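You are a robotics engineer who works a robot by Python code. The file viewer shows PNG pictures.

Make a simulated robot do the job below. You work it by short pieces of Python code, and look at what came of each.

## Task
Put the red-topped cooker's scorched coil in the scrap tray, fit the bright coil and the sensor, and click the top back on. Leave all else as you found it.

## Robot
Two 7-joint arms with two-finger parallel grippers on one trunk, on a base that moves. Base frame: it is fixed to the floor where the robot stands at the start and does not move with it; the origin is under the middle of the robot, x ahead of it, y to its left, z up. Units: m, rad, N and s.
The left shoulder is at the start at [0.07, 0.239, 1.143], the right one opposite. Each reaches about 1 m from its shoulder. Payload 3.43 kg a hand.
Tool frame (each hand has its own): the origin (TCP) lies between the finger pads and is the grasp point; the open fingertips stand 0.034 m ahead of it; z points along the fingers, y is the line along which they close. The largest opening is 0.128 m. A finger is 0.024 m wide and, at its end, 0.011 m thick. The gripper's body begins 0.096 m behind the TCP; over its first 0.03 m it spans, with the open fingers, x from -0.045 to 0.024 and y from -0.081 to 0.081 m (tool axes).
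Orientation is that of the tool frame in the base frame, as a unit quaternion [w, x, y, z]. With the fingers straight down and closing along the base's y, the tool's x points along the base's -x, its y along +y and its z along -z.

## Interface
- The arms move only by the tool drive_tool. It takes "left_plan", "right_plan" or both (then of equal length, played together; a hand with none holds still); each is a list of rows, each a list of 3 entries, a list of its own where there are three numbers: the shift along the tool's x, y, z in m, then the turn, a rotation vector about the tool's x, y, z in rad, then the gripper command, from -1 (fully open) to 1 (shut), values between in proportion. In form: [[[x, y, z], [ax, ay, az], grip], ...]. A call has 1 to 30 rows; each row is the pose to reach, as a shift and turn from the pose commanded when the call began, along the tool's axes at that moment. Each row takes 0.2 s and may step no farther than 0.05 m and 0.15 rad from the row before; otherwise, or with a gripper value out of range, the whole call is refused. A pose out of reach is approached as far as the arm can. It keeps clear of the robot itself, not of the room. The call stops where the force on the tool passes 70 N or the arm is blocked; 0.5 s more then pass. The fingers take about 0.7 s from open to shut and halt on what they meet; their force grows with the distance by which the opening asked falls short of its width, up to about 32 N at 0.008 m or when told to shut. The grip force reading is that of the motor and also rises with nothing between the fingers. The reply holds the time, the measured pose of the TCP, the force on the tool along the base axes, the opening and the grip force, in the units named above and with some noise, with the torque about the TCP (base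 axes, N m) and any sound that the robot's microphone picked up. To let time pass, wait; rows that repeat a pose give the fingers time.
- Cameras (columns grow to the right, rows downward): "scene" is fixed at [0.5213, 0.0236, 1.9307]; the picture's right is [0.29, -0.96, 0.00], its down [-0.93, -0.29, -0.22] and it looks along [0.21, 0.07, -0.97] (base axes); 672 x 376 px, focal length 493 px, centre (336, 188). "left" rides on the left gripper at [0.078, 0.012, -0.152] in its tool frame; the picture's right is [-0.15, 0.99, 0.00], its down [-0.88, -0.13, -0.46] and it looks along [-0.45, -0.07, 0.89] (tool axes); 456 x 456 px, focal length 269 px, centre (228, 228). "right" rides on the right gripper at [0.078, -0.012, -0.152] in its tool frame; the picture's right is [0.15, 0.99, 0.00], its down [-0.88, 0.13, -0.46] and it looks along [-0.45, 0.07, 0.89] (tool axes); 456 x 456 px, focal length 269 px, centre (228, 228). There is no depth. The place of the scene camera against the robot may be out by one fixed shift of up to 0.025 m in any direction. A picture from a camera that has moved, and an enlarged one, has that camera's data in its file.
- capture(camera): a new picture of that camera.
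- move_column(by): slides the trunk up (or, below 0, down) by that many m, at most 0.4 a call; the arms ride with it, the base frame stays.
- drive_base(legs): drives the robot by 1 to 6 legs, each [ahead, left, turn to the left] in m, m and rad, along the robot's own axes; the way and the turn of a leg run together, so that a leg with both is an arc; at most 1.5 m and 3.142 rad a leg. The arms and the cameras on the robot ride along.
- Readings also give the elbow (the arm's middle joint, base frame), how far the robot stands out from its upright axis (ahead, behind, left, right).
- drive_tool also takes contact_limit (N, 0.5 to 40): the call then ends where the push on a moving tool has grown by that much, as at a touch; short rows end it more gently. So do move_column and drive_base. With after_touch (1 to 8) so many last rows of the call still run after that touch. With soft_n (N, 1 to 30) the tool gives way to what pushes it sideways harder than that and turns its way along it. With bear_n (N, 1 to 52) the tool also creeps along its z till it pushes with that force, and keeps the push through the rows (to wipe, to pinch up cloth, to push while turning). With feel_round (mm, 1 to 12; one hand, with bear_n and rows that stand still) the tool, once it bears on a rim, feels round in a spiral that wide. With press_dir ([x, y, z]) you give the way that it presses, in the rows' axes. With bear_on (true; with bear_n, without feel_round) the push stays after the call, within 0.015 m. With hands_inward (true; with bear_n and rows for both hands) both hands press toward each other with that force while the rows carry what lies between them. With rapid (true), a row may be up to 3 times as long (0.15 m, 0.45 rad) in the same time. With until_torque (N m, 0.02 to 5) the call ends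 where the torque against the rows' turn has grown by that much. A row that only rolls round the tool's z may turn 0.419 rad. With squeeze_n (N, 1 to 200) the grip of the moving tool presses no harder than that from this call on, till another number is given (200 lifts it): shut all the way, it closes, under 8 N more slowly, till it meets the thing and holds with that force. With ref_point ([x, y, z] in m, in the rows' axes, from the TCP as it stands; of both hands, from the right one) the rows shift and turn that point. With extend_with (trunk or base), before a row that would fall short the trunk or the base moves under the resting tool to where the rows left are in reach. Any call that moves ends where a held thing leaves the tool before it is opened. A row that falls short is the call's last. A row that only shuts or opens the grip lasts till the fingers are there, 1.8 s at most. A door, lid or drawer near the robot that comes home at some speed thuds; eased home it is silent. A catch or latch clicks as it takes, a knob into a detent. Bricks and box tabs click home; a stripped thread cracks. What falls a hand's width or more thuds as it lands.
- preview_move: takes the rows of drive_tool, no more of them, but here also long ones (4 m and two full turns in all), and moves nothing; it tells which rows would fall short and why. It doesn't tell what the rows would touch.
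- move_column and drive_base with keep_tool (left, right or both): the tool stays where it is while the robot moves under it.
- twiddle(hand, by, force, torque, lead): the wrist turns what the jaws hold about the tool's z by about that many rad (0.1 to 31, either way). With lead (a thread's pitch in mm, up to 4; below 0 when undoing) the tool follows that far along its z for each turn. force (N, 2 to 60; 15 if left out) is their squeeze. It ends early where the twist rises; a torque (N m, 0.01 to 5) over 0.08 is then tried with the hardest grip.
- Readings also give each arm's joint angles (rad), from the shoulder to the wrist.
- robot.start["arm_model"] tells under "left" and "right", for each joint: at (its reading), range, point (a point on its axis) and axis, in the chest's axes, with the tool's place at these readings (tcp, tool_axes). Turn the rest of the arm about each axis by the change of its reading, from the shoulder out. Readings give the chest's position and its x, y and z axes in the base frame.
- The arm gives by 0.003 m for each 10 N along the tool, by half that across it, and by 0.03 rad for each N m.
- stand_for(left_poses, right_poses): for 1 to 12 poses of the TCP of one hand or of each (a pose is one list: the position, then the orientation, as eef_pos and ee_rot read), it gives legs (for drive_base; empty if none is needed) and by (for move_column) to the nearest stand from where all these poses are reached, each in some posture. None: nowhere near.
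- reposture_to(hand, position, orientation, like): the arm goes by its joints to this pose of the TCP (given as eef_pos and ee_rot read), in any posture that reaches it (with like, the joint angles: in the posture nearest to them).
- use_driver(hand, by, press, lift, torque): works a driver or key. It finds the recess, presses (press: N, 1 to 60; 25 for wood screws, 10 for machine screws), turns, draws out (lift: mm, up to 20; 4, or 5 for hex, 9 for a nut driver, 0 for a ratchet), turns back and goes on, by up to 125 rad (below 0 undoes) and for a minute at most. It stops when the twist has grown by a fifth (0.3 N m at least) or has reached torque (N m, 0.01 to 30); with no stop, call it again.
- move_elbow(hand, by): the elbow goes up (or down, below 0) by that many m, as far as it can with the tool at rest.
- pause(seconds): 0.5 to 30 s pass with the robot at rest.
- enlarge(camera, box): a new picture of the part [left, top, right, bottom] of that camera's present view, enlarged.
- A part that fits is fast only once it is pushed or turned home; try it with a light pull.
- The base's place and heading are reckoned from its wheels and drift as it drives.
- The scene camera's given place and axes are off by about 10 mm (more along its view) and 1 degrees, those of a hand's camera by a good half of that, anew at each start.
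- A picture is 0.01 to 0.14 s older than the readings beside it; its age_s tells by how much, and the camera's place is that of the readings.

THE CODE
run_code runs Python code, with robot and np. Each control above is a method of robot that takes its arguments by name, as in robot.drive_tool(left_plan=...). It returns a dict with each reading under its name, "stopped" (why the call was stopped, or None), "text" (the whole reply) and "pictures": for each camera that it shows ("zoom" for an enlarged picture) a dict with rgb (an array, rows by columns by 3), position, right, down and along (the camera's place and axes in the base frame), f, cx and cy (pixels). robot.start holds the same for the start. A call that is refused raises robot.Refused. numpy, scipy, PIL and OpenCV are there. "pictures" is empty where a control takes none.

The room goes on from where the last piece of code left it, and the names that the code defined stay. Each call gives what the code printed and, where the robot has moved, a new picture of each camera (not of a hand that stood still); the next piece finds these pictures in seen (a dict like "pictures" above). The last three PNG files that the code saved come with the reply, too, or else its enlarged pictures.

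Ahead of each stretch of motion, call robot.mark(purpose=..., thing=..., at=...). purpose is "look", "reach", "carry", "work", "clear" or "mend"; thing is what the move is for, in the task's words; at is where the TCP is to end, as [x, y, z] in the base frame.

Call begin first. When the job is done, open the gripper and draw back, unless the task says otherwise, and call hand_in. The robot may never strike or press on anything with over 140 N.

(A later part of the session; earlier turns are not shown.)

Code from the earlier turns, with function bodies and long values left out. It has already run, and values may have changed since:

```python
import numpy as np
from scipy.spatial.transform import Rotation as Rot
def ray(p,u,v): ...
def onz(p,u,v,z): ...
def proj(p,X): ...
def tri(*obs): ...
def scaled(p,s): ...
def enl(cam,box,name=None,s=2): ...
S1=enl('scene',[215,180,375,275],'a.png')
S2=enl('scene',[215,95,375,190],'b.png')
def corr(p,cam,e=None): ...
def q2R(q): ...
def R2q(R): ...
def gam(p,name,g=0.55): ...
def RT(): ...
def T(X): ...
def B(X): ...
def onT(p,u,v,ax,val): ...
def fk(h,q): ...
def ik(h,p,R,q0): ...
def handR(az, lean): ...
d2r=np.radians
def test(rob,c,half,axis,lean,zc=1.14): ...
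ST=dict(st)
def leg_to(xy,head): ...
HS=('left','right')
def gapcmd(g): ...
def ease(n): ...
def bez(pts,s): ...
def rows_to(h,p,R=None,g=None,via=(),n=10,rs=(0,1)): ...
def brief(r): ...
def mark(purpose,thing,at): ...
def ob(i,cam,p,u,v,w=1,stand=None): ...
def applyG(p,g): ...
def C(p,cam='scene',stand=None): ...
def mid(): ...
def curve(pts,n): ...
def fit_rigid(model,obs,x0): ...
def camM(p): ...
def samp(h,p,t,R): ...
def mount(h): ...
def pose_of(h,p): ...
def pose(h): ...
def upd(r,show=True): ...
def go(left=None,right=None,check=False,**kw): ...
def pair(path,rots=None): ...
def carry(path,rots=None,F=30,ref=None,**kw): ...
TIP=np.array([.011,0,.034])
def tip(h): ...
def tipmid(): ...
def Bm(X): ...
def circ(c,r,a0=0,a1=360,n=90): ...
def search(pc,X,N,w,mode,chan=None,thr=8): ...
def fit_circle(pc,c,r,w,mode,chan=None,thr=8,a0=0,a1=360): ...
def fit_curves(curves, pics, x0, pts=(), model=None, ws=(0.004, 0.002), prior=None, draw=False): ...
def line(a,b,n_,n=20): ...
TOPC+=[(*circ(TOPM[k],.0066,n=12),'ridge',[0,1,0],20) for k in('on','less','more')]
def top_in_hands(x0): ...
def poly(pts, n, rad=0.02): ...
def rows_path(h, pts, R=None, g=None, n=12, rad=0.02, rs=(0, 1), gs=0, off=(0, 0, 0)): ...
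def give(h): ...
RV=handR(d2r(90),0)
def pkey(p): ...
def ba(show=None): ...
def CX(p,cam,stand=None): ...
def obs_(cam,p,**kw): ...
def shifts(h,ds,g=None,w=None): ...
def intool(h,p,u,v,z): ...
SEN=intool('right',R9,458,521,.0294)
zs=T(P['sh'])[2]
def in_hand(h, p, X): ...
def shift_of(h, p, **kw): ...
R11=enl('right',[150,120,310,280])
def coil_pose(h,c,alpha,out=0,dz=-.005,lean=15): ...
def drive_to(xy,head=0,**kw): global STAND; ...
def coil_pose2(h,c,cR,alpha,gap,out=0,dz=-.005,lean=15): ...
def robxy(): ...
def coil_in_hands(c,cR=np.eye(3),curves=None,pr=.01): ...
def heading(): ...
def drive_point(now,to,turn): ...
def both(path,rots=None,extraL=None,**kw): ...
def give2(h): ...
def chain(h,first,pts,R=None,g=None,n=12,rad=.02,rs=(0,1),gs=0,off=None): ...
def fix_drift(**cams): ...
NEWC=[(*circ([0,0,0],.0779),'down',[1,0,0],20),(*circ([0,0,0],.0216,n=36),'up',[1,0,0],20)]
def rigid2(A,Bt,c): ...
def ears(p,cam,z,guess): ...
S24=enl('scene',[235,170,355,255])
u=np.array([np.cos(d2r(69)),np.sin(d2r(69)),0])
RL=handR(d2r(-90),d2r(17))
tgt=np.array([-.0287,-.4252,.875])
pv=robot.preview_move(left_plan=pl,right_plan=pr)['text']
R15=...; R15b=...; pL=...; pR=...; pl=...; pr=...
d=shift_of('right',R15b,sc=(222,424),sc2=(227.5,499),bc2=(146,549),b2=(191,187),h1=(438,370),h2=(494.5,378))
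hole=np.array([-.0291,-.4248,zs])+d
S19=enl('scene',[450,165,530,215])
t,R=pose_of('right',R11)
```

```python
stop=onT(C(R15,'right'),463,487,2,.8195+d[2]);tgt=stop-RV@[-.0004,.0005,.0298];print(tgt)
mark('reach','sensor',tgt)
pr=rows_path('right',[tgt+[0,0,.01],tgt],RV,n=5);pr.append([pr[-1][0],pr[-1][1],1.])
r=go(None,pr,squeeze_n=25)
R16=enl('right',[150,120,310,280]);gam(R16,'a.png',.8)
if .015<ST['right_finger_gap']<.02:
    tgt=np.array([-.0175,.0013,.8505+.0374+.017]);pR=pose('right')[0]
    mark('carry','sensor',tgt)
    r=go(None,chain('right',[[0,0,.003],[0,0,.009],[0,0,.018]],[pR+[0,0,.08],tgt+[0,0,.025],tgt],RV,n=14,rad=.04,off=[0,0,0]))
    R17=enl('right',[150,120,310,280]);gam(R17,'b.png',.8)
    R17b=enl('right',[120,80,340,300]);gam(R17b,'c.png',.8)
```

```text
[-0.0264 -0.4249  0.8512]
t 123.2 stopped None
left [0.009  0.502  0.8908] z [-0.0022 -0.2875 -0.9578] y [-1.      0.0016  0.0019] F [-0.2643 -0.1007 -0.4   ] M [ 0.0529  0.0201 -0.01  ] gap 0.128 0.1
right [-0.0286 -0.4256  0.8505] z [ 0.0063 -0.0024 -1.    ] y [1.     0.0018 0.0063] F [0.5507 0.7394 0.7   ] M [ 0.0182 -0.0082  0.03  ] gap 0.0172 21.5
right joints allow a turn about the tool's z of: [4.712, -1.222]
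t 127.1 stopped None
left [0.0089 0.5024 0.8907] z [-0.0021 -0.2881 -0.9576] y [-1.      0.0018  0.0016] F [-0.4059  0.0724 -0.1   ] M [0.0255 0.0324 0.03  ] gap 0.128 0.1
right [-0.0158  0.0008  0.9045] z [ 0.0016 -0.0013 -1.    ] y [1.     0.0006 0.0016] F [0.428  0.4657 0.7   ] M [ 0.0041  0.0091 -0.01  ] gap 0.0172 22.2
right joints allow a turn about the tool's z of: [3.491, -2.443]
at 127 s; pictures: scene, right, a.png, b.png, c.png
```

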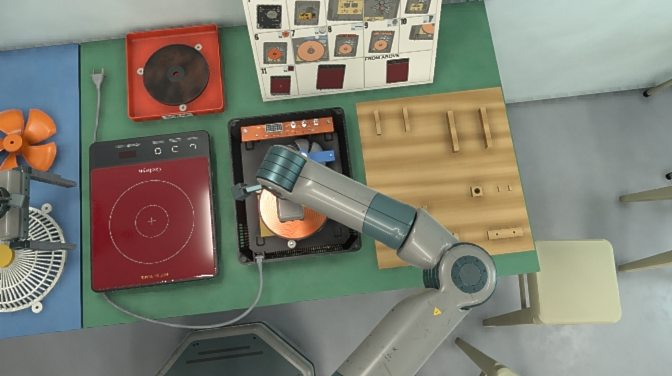

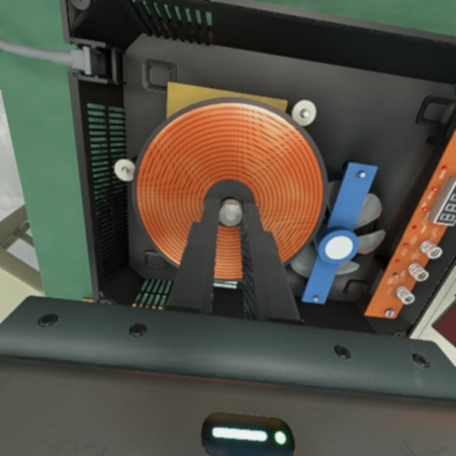

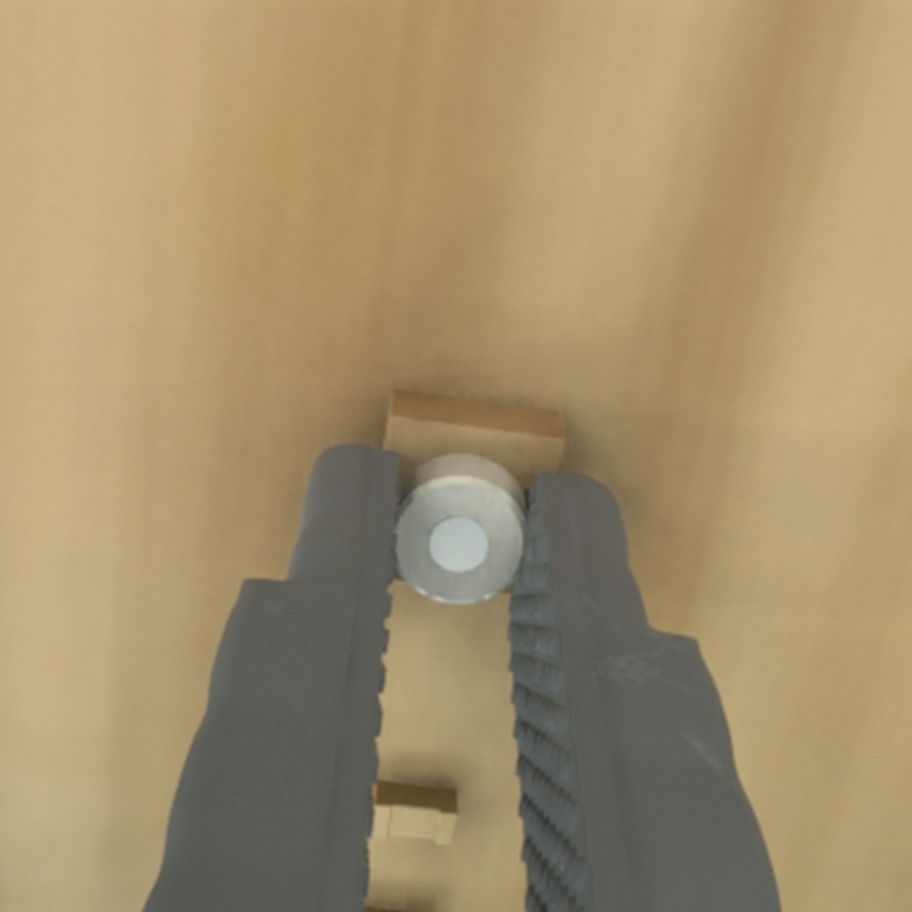

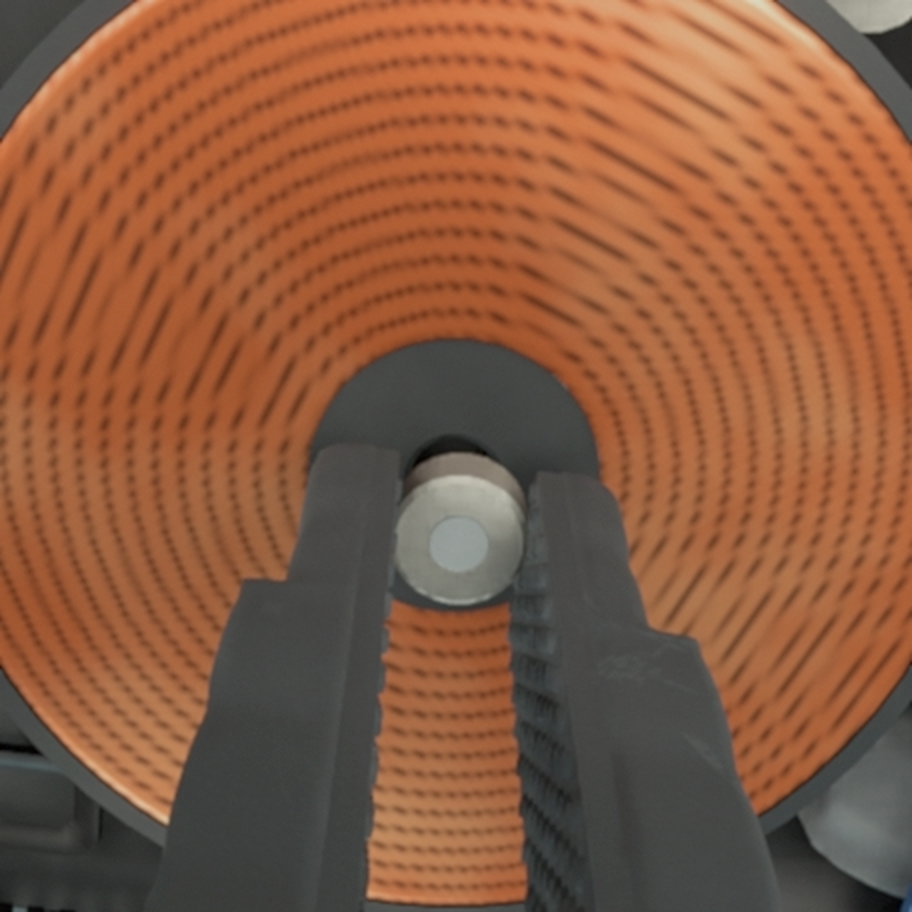

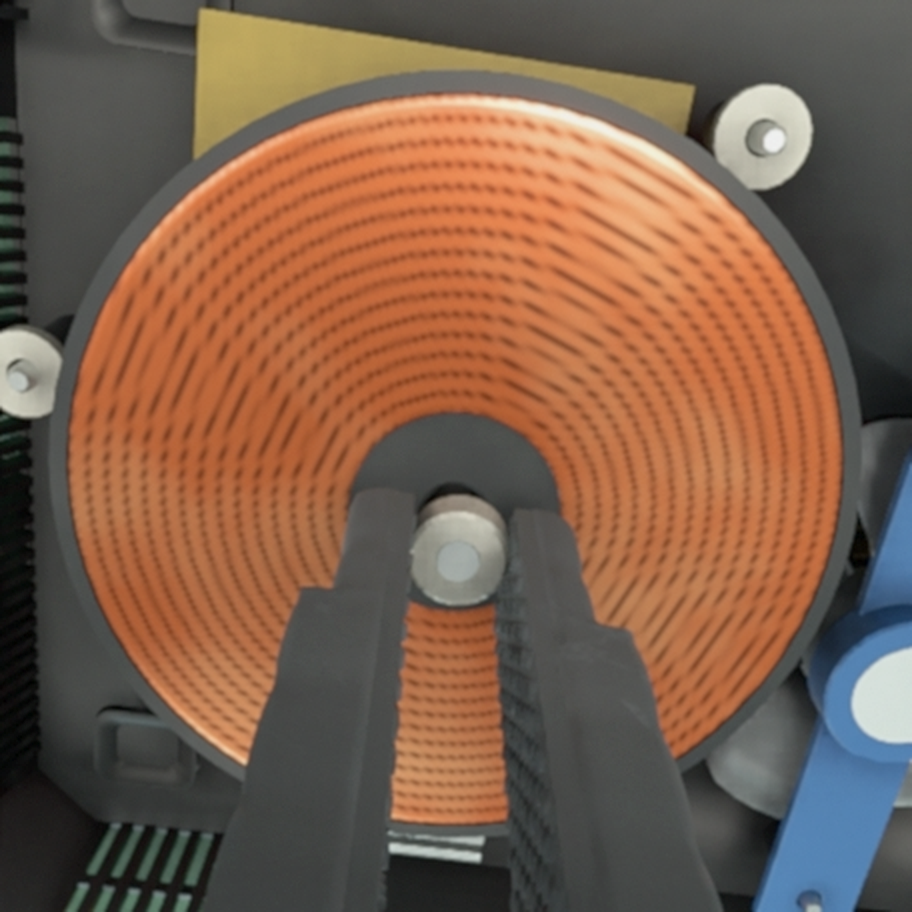

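```python
NEWC=[(*circ([0,0,0],.0777),'down',[1,0,0],20),(*circ([0,0,0],.0218,n=36),'up',[1,0,0],20)]
def sens_off():
    p=enl('right',[120,80,340,300]);gam(p,'a.png',.8)
    c,_=fit_curves(NEWC,[('right',p)],[-.0175,.001,.8505,0,0,0],prior=[.01,.01,.01,.004,.004,.001],ws=(.003,.002))
    t,R=pose('right');o=c+[-.0008,0,.0034]-(t+R@[0,0,.034]);print('to go',o);return o
o=sens_off()
mark('carry','sensor',pose('right')[0]+o+[0,0,.0105])
r=go(None,shifts('right',[[o[0],o[1],(o[2]+.0105)*.5],[o[0],o[1],o[2]+.0105]]))
o=sens_off()
```

```text
fit [-0.0161 -0.0009  0.8492  0.0004 -0.0014 -0.    ] sd [0.0001 0.0001 0.0003 0.0034 0.0035 0.001 ] [(101, 0.09)]
to go [-0.0011 -0.0017 -0.0179]
t 128.0 stopped None
left [0.0104 0.5009 0.8886] z [-0.0028 -0.2875 -0.9578] y [-1.      0.0024  0.0022] F [-0.5381  0.0221  0.6   ] M [-0.0233  0.0214 -0.01  ] gap 0.128 0.0
right [-0.0182  0.0009  0.8988] z [ 0.0007  0.0004 -1.    ] y [1.     0.0003 0.0007] F [ 0.3744 -0.3871  0.5   ] M [ 0.0456 -0.0205  0.    ] gap 0.0172 22.2
right joints allow a turn about the tool's z of: [3.491, -2.443]
fit [-0.0175  0.0005  0.8501  0.0008 -0.001   0.    ] sd [0.0001 0.0001 0.0002 0.0034 0.0034 0.001 ] [(101, 0.09)]
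to go [-0.0001 -0.0004 -0.0113]
at 128 s; pictures: scene, right, a.png
```

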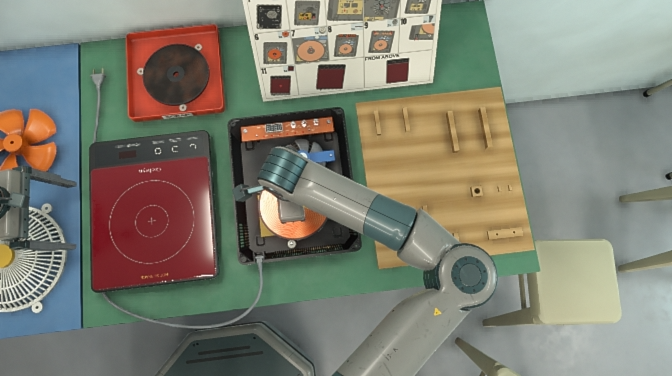

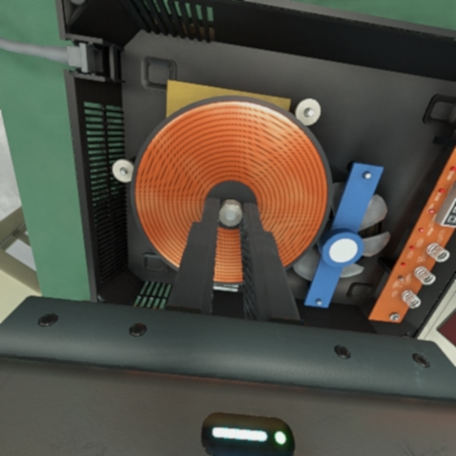

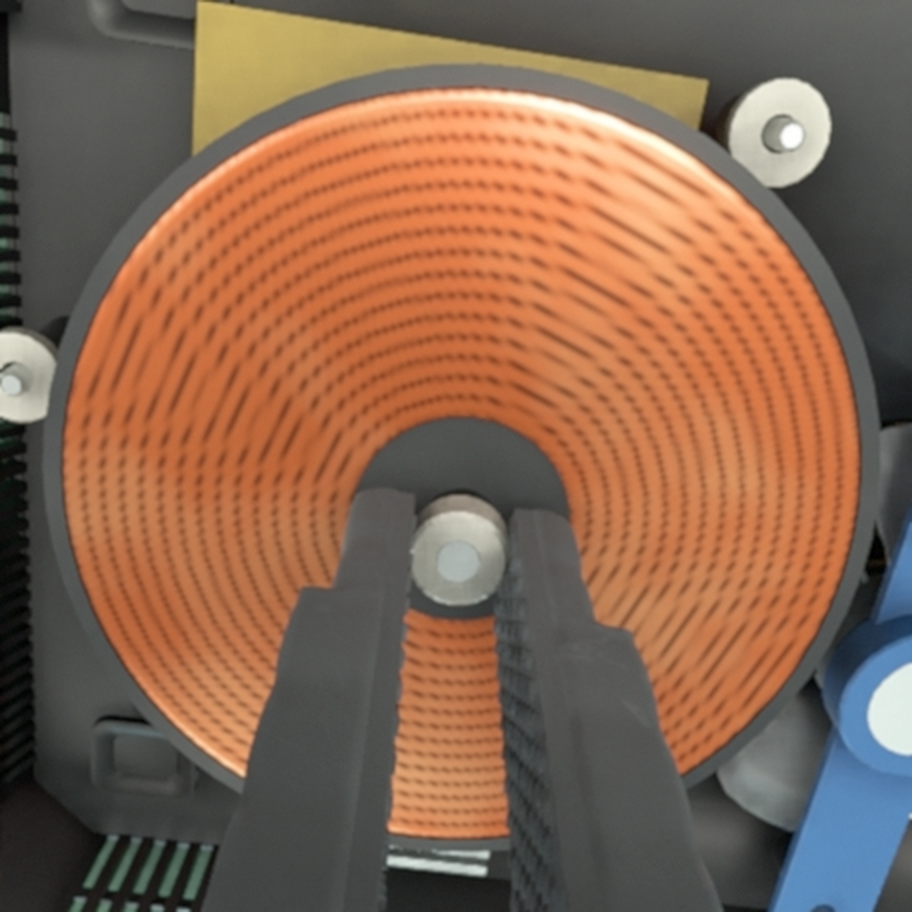

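```python
mark('work','sensor',pose('right')[0]+o)
r=go(None,shifts('right',[[o[0],o[1],-z] for z in(.002,.004,.006,.008,.01,.012,.0135,.015)]),contact_limit=8)
o=sens_off()
```

```text
t 129.8 stopped None
left [0.0096 0.5024 0.8891] z [-0.0011 -0.2881 -0.9576] y [-1.      0.0009  0.0009] F [ 0.2046  0.4562 -0.2   ] M [ 0.0142 -0.0173 -0.01  ] gap 0.128 0.1
right [-0.0166 -0.0004  0.8888] z [ 0.0005 -0.0001 -1.    ] y [1.     0.0004 0.0005] F [-0.601  -0.6072  8.    ] M [ 0.0633  0.0922 -0.02  ] gap 0.0172 21.8
right joints allow a turn about the tool's z of: [3.491, -2.443]
fit [-0.0165 -0.0006  0.8508  0.0013 -0.0009  0.    ] sd [0.0001 0.0001 0.0002 0.0034 0.0032 0.001 ] [(101, 0.1)]
to go [-0.0008 -0.0003 -0.0007]
at 130 s; pictures: scene, right, a.png
```

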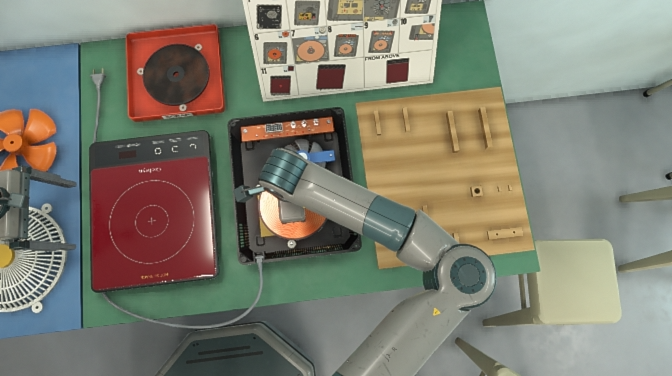

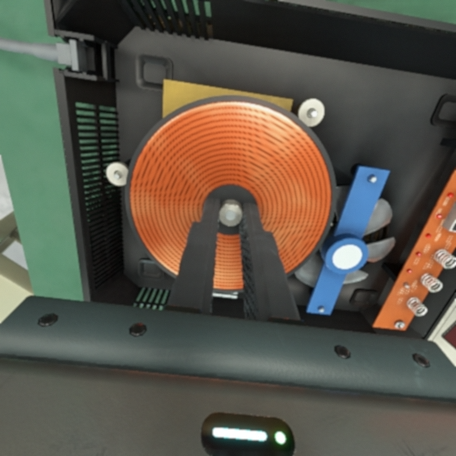

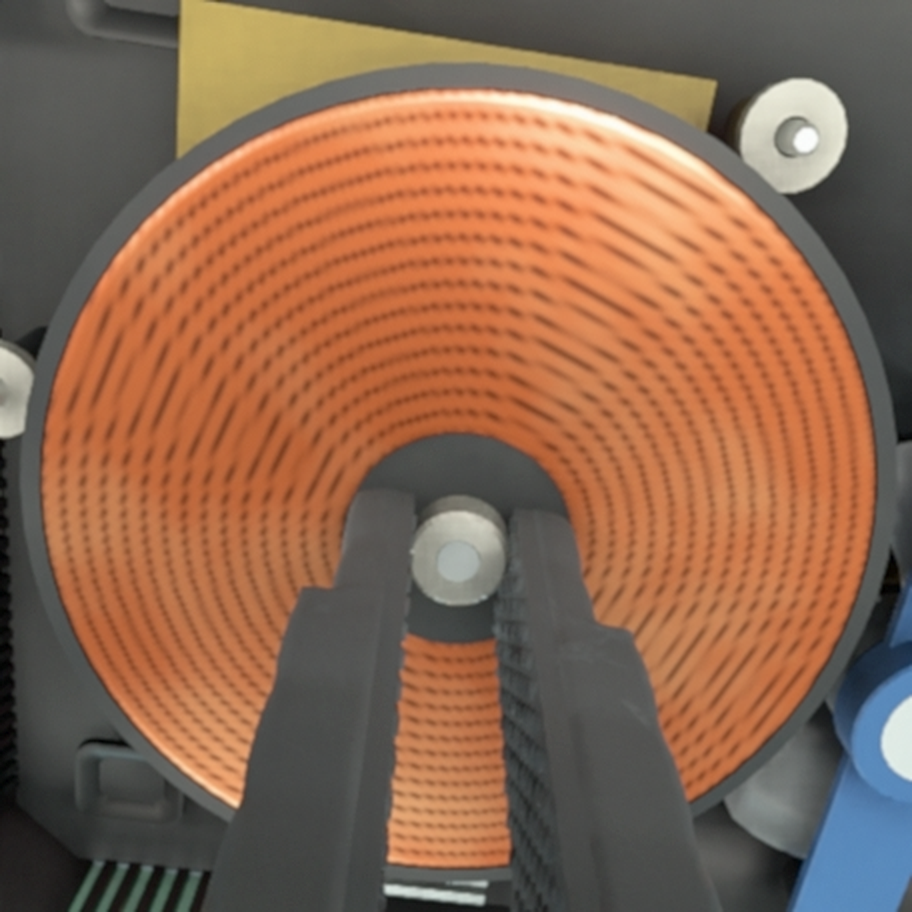

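```python
RL=handR(d2r(-90),d2r(14.5));RR=handR(d2r(90),d2r(14.5))
pR=pose('right')[0]
mark('clear','sensor',pR+[0,0,.002])
r=go(None,shifts('right',[[0,0,.003],[0,0,.005]],gapcmd(.04)),squeeze_n=200)
R18=enl('right',[120,90,340,310]);gam(R18,'c.png',.8)
tgt=np.array([.008,.1785,.868])-RR@TIP
mark('reach',"cooker's top",tgt)
r=go(None,rows_path('right',[pR+[0,0,.04],tgt+[0,-.01,.025],tgt],RR,-1,n=9,rad=.03,rs=(.15,1),gs=.2))
def top_in_hands(x0):
    out={}
    for h,n in(('left','a.png'),('right','b.png')):
        p=enl(h,[0,0,456,456]);gam(p,n,.8)
        a_,b_=fit_curves(TOPC,[(h,p)],x0,ws=(.008,.004,.002),prior=[.02,.02,.02,.005,.003,.02])
        p_,R=pose(h);print(h,[b_.T@(p_+R@[.011,y,.034]-a_) for y in(-.07,.07)]);out[h]=(a_,b_)
    return out
ts=top_in_hands([-.017,.3224,.8376,0,0,.002])
```

```text
t 130.7 stopped None
left [0.0096 0.502  0.8894] z [-0.0035 -0.2867 -0.958 ] y [-1.      0.0028  0.0028] F [ 0.214   0.2328 -0.6   ] M [-0.0123 -0.0274 -0.03  ] gap 0.128 0.1
right [-0.0177 -0.0017  0.889 ] z [-0.0003 -0.0004 -1.    ] y [ 1.      0.0012 -0.0003] F [-0.5286 -0.2013  0.2   ] M [-0.0041 -0.0091 -0.01  ] gap 0.04 0.0
right joints allow a turn about the tool's z of: [3.491, -2.443]
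t 133.5 stopped None
left [0.0096 0.5016 0.8892] z [-0.0038 -0.2876 -0.9577] y [-1.      0.0024  0.0033] F [-0.0536 -0.8527  0.3   ] M [ 0.0233 -0.0214  0.03  ] gap 0.128 0.1
right [0.0086 0.1617 0.8984] z [-0.0011  0.2497 -0.9683] y [ 1.      0.0015 -0.0007] F [0.0724 0.4059 0.3   ] M [ 0.005  -0.0132  0.03  ] gap 0.128 0.0
right joints allow a turn about the tool's z of: [3.316, -2.618]
fit [-0.0182  0.3247  0.8372  0.0041  0.0014  0.0107] sd [0.0001 0.0001 0.0005 0.0054 0.0026 0.0023] [(86, 0.57)]
left [array([0.0993, 0.1555, 0.0219]), array([-0.0407,  0.1574,  0.0222])]
fit [-0.018   0.3225  0.8378 -0.0027 -0.0029  0.0044] sd [0.0001 0.0001 0.0003 0.004  0.0023 0.0012] [(127, 0.35)]
right [array([-0.044 , -0.1417,  0.0301]), array([ 0.096 , -0.1421,  0.0296])]
at 134 s; pictures: scene, right, c.png, a.png, b.png
```

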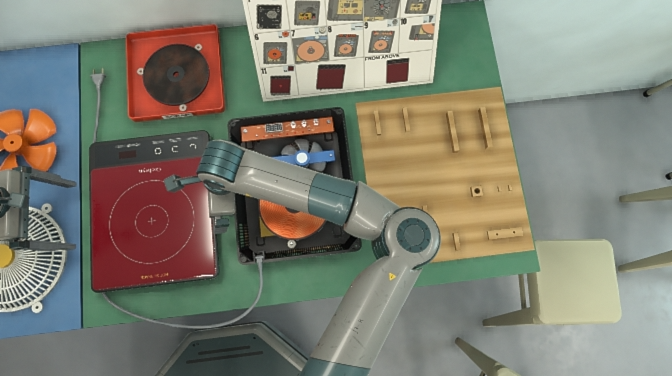

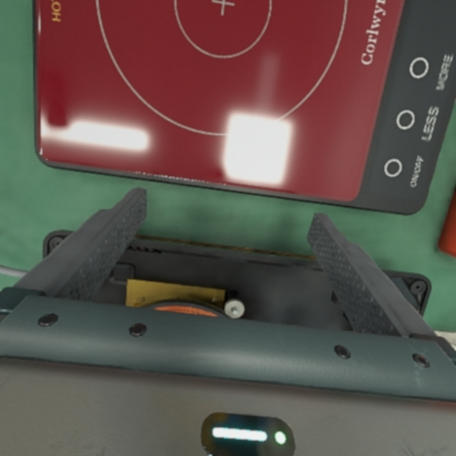

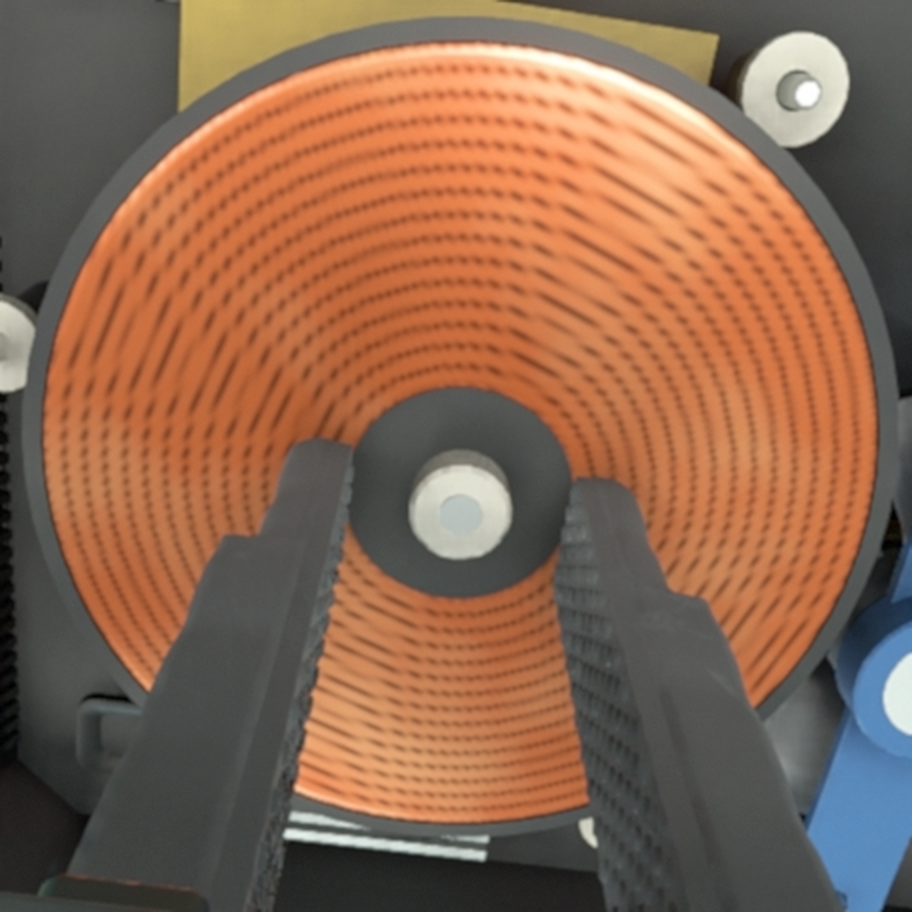

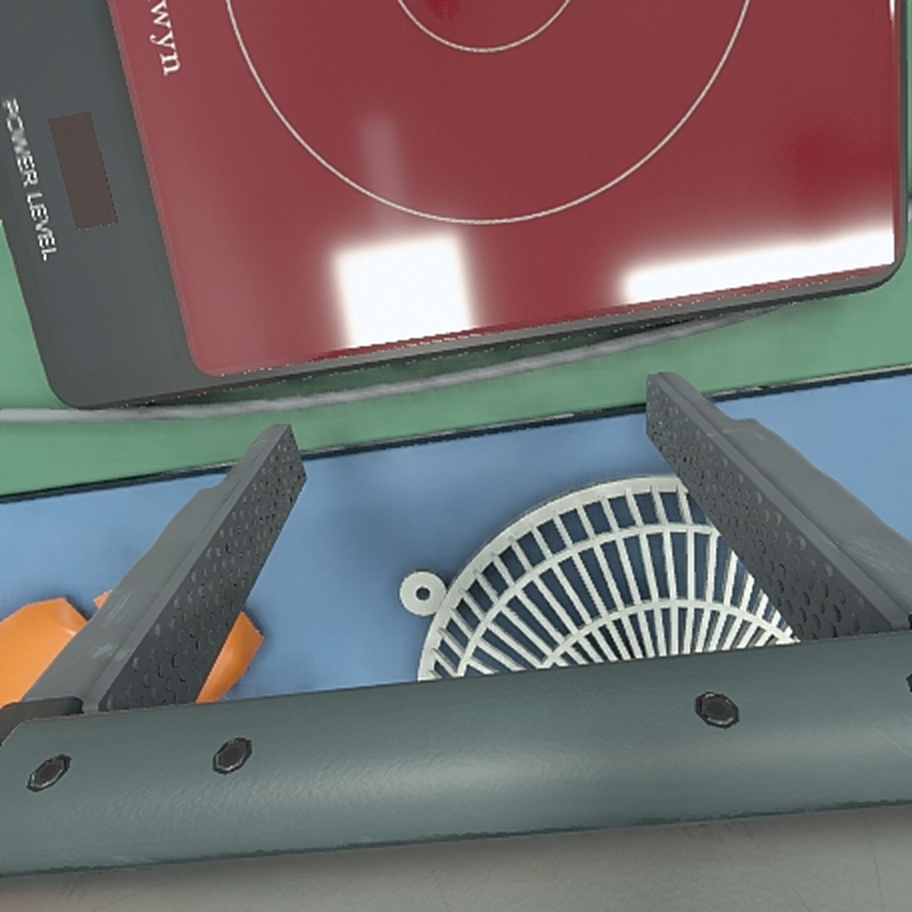

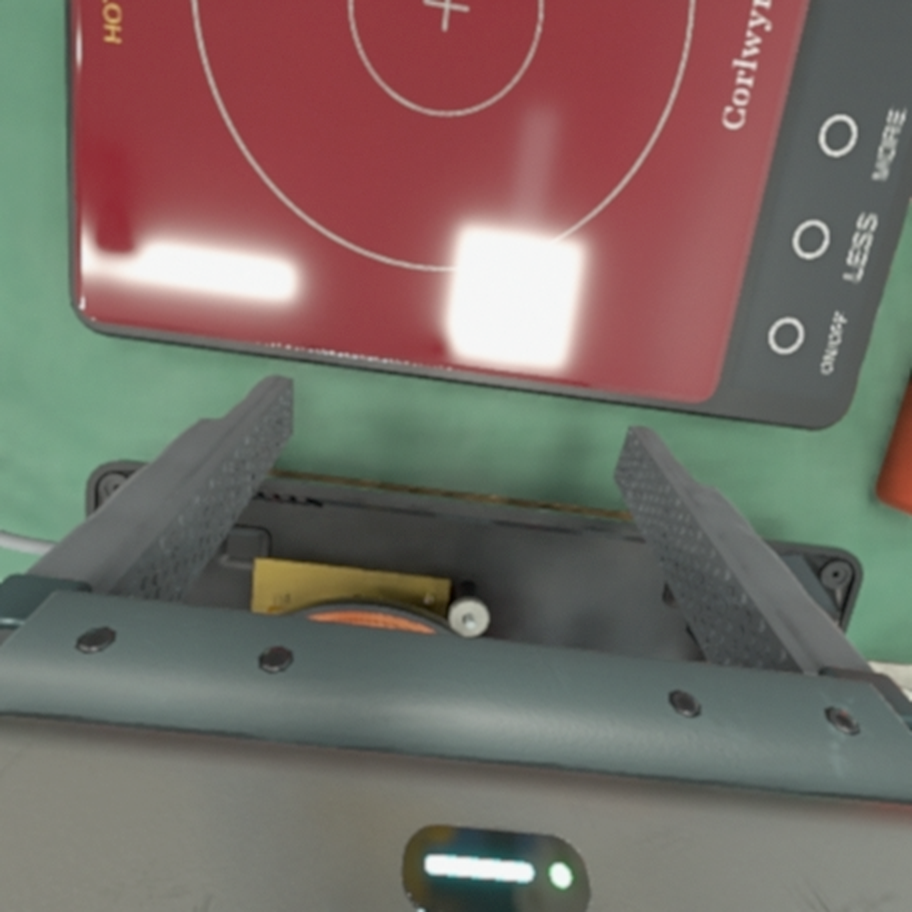

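```python
Rz=Rot.from_euler('z',.005).as_matrix()
tl=ts['left'][0]+Rz@[.025,.1425,-.0185]-Rz@RL@TIP;tr_=ts['right'][0]+Rz@[.025,-.1415,-.0185]-Rz@RR@TIP
mark('reach',"cooker's top",tr_)
r=go(rows_path('left',[tl+[0,.003,.022],tl],Rz@RL,n=7),rows_path('right',[tr_+[0,-.001,.022],tr_],Rz@RR,n=7))
r=carry([[0,0,0]]*5,F=38)
ts=top_in_hands([-.018,.3235,.8376,0,0,.005])
```

```text
t 135.8 stopped None
left [0.0062 0.4864 0.8513] z [-0.0009 -0.2525 -0.9676] y [-1.     -0.0064  0.0026] F [ 0.3335 -0.4783  0.5   ] M [-0.0396 -0.0151  0.    ] gap 0.128 0.0
right [0.0077 0.1603 0.8491] z [-0.0023  0.2484 -0.9687] y [ 1.     -0.     -0.0024] F [ 0.1007 -0.2643 -0.3   ] M [0.0041 0.0091 0.02  ] gap 0.128 0.1
left joints allow a turn about the tool's z of: [2.443, -3.491]
right joints allow a turn about the tool's z of: [3.316, -2.443]
t 137.3 stopped None
left [0.0078 0.4806 0.8499] z [-0.0021 -0.2132 -0.977 ] y [-1.     -0.0081  0.0039] F [-2.8636 37.1205  3.6   ] M [ 0.8936  0.0377 -0.32  ] gap 0.128 0.1
right [0.008  0.1665 0.8497] z [-0.0042  0.2101 -0.9777] y [ 1.      0.009  -0.0023] F [ -2.0166 -36.0282   2.1   ] M [-0.8527  0.0536  0.5   ] gap 0.128 0.1
left joints allow a turn about the tool's z of: [2.443, -3.491]
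right joints allow a turn about the tool's z of: [3.316, -2.618]
fit [-0.017   0.3232  0.8355 -0.006  -0.0129  0.0064] sd [0.0002 0.0001 0.0004 0.0063 0.0038 0.0018] [(64, 0.29)]
left [array([ 0.0955,  0.1395, -0.0171]), array([-0.0445,  0.1393, -0.0148])]
fit [-0.0182  0.3211  0.8368  0.0023 -0.0124  0.0059] sd [0.0001 0.0001 0.0004 0.0046 0.003  0.0013] [(86, 0.38)]
right [array([-0.045 , -0.1371, -0.017 ]), array([ 0.095 , -0.1367, -0.0191])]
at 137 s; pictures: scene, right, left, a.png, b.png
```

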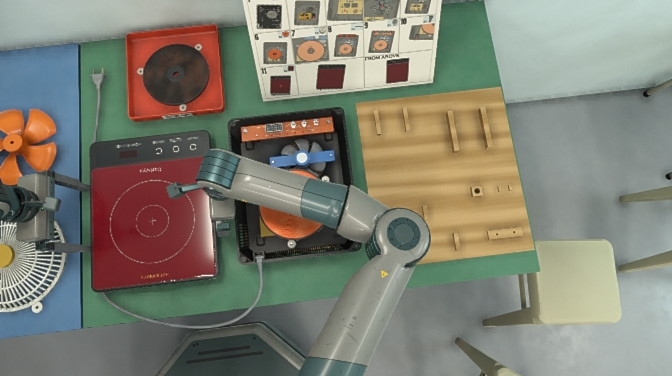

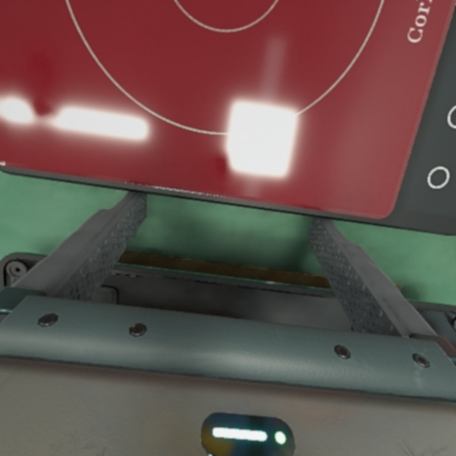

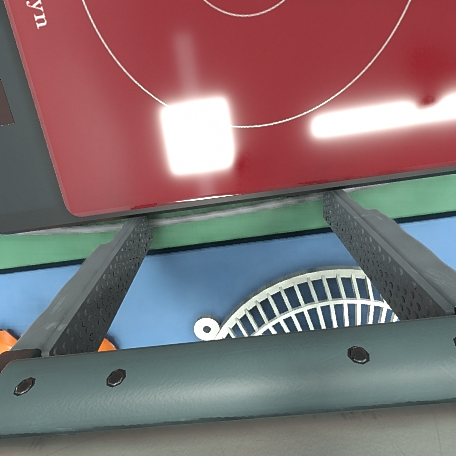

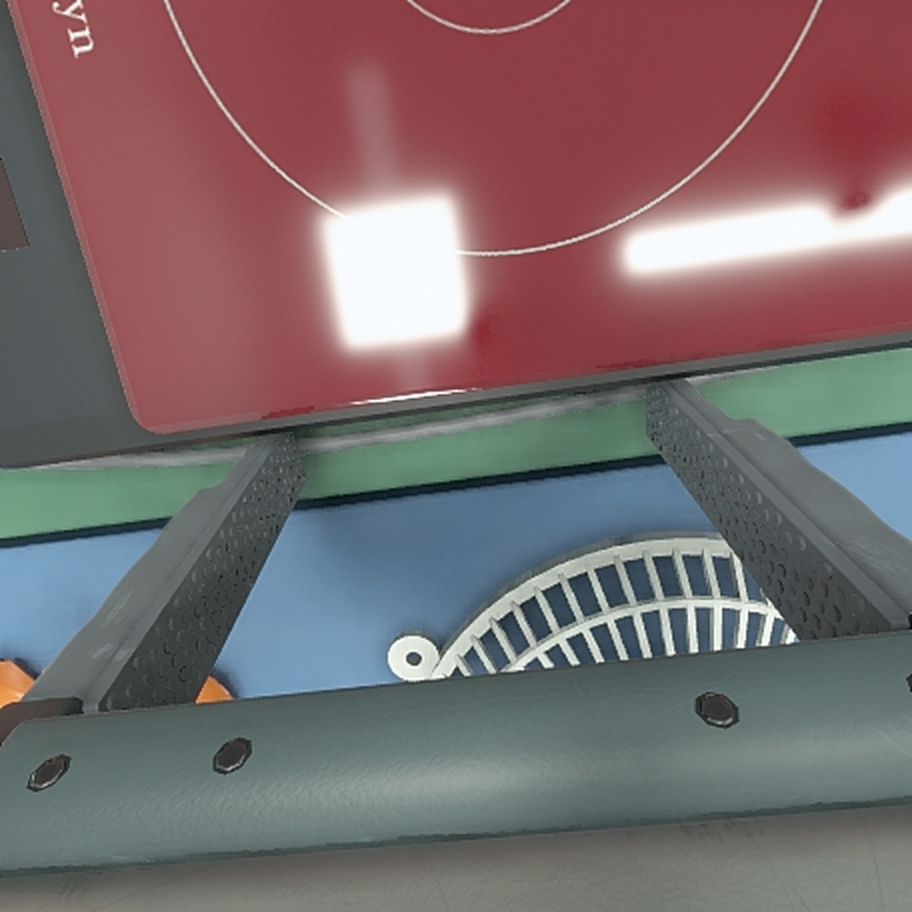

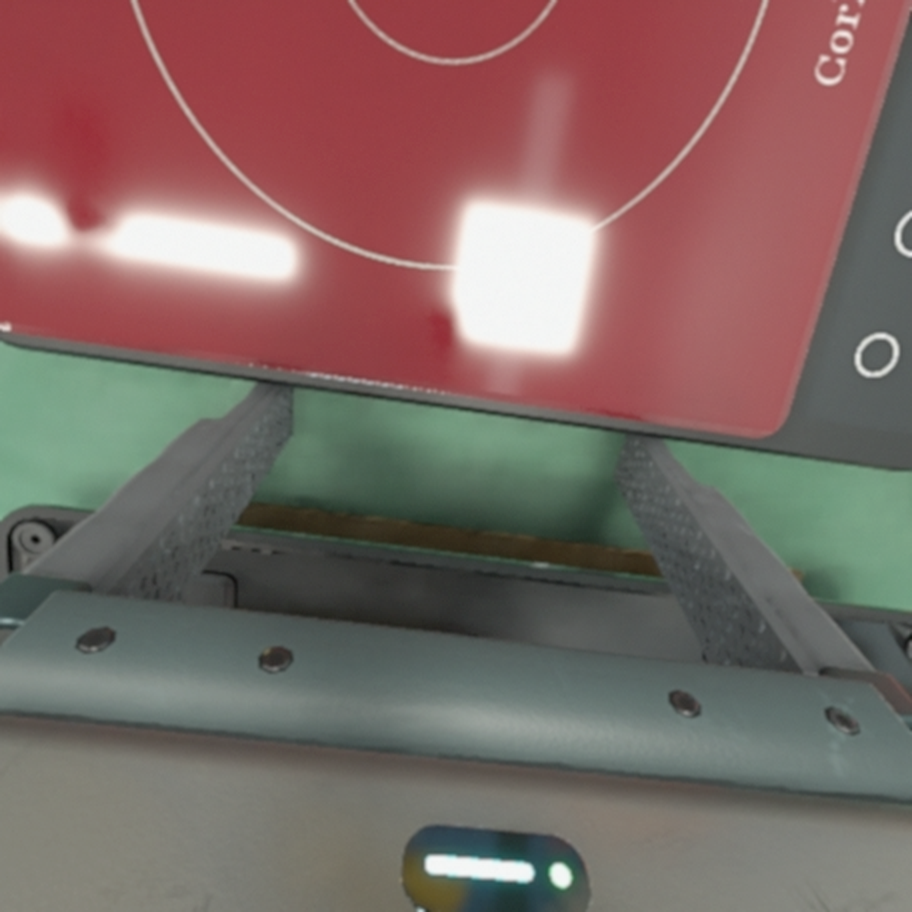

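```python
mark('carry',"cooker's top",pose('right')[0]+[0,0,.06])
r=both([np.array([0,0,.061])*s for s in ease(13)])
ts=top_in_hands([-.018,.3225,.8365+pose('right')[0][2]-.8497,0,0,.005])
def top_scene(x0,box):
    p=enl('scene',box);gam(p,'c.png',.8)
    return fit_curves(TOPC,[('scene',p)],x0,ws=(.008,.004,.002),prior=[.02,.02,.0003,.004,.004,.02])
tp,tR=top_scene([-.018,.3225,(ts['left'][0][2]+ts['right'][0][2])/2+.0005,0,0,.005],[65,115,225,295])
```

```text
t 140.3 stopped None
left [0.0086 0.4812 0.9078] z [-0.0028 -0.2072 -0.9783] y [-1.     -0.0064  0.0042] F [ 1.4409 36.9439 -3.5   ] M [ 1.0214 -0.0196 -0.33  ] gap 0.128 0.0
right [0.0094 0.1662 0.9062] z [-0.0058  0.2056 -0.9786] y [ 1.      0.0075 -0.0043] F [ -0.607  -36.5507  -3.7   ] M [-0.9657 -0.0273  0.51  ] gap 0.128 0.0
left joints allow a turn about the tool's z of: [2.443, -3.316]
right joints allow a turn about the tool's z of: [3.316, -2.618]
fit [-0.0164  0.3241  0.8934 -0.0059 -0.0126  0.0048] sd [0.0002 0.0001 0.0004 0.0061 0.0037 0.0017] [(63, 0.26)]
left [array([ 0.0955,  0.1395, -0.0173]), array([-0.0445,  0.1392, -0.015 ])]
fit [-0.0166  0.3207  0.8933  0.0026 -0.0103  0.005 ] sd [0.0001 0.0001 0.0004 0.0048 0.0031 0.0013] [(83, 0.41)]
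right [array([-0.0451, -0.1371, -0.017 ]), array([ 0.0949, -0.1367, -0.0191])]
fit [-0.017   0.3203  0.8964  0.0005  0.0015 -0.0004] sd [0.0002 0.0003 0.0009 0.0026 0.0031 0.0016] [(198, 0.23)]
at 140 s; pictures: scene, right, left, a.png, b.png, c.png
```

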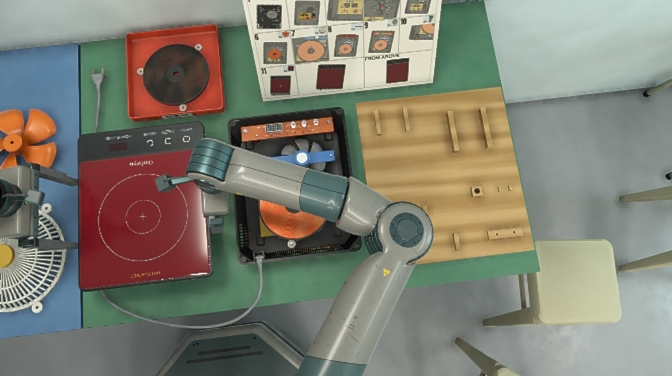

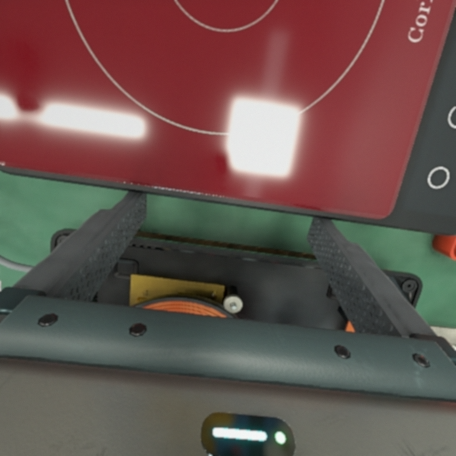

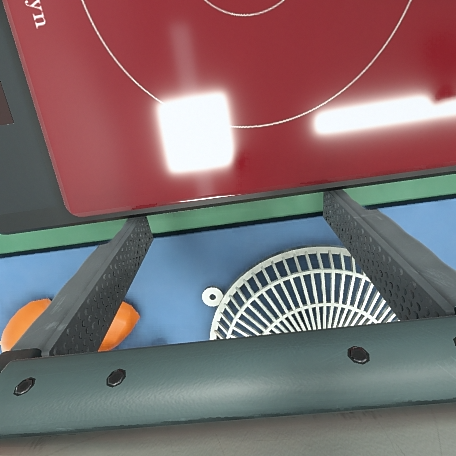

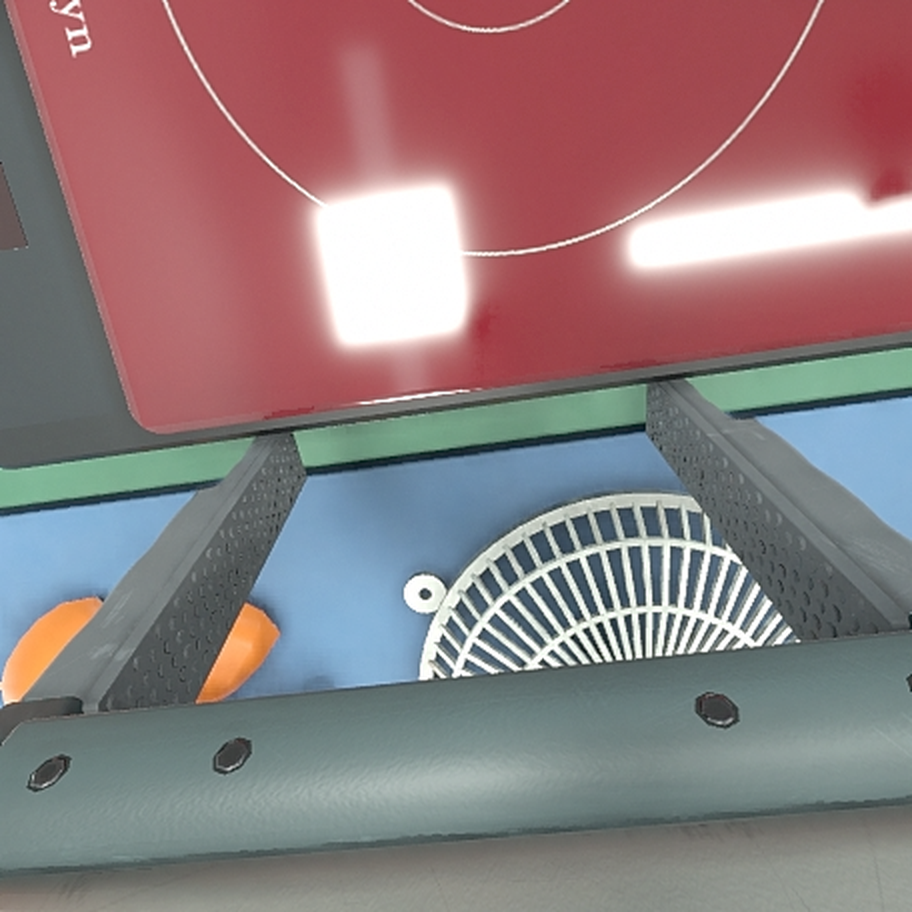

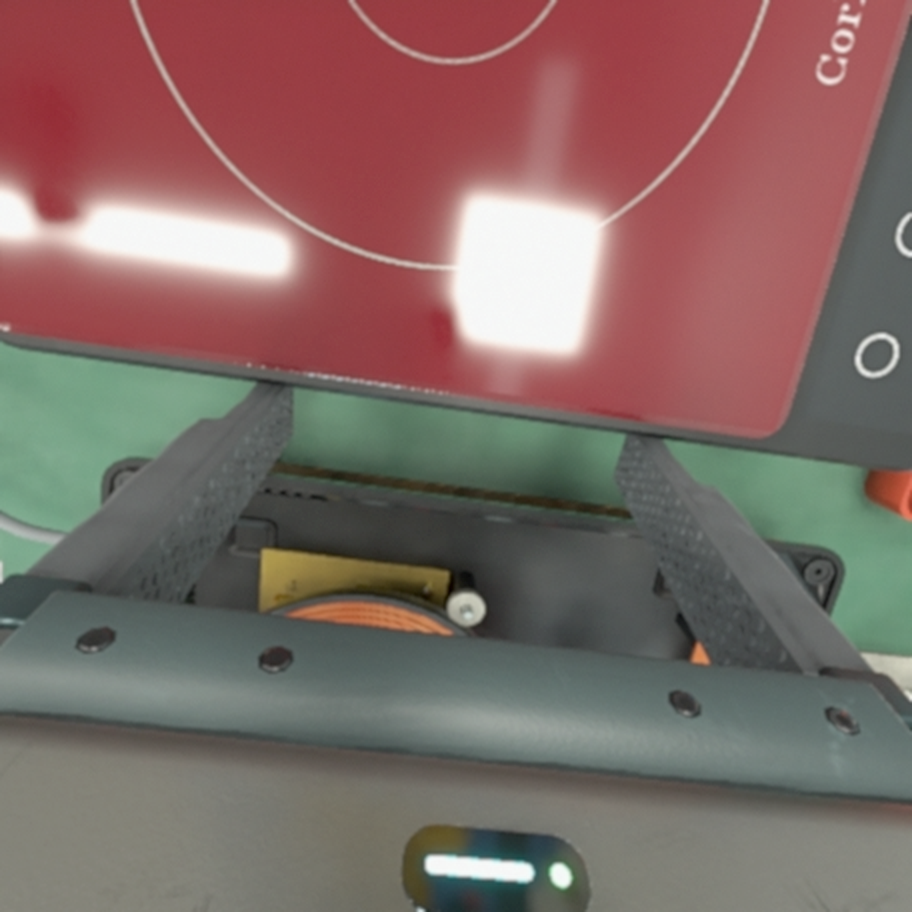

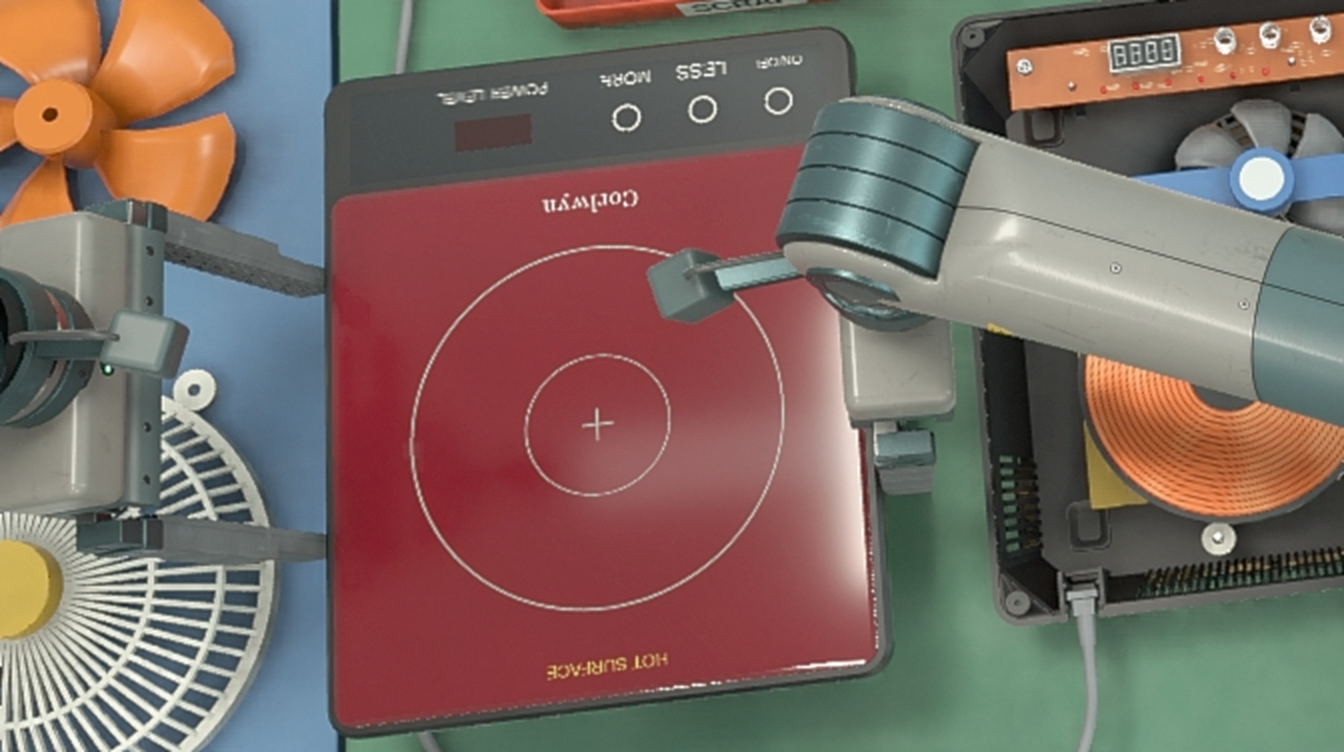

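```python
HOME=fit_curves(TOPC,[('scene',S1),('scene',S2)],[0,0,.8657,0,0,0],ws=(.004,.002),prior=[.02,.02,.0003,.002,.002,.02])
mark('carry',"cooker's top",[.026,-.156,.906])
r=drive_point(tp+[.0005,.0008,0],HOME[0],0)
ts=top_in_hands([*(tipmid()[:2]-[.0255,.001]),.8935,0,0,.005])
tp,tR=top_scene([*ts['right'][0][:2],.8945,0,0,0],[210,90,380,275])
```

```text
fit [-0.0013 -0.0005  0.8683 -0.0005 -0.0018  0.0007] sd [0.0002 0.0001 0.0007 0.002  0.0028 0.0011] [(110, 0.15), (128, 0.25)]
t 152.3 stopped None
left [0.0242 0.1597 0.9083] z [-0.0044 -0.2058 -0.9786] y [-1.     -0.0005  0.0046] F [ 0.8398 36.3367 -3.8   ] M [ 1.0173 -0.0287 -0.27  ] gap 0.128 0.1
right [ 0.0223 -0.1554  0.9071] z [-0.0038  0.2068 -0.9784] y [ 1.      0.0036 -0.0032] F [ -1.4282 -36.1825  -3.8   ] M [-0.9758 -0.0009  0.52  ] gap 0.128 0.1
robot [-0.5538 -0.0094  0.    ] 0.028818954520740413
fit [-0.0017  0.0027  0.8939 -0.0057 -0.011  -0.001 ] sd [0.0002 0.0001 0.0004 0.0058 0.0036 0.0017] [(70, 0.25)]
left [array([ 0.0954,  0.1394, -0.0171]), array([-0.0445,  0.1392, -0.015 ])]
fit [-0.0031 -0.0009  0.8944  0.0003 -0.0091  0.0011] sd [0.0002 0.0001 0.0004 0.0042 0.0031 0.0013] [(73, 0.36)]
right [array([-0.0451, -0.1369, -0.0176]), array([ 0.0949, -0.1366, -0.0194])]
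fit [-0.0032 -0.0026  0.8946 -0.0021 -0.0065 -0.0059] sd [0.0001 0.0001 0.0003 0.0043 0.0043 0.0015] [(133, 0.15)]
at 152 s; pictures: scene, right, left, a.png, b.png, c.png
```

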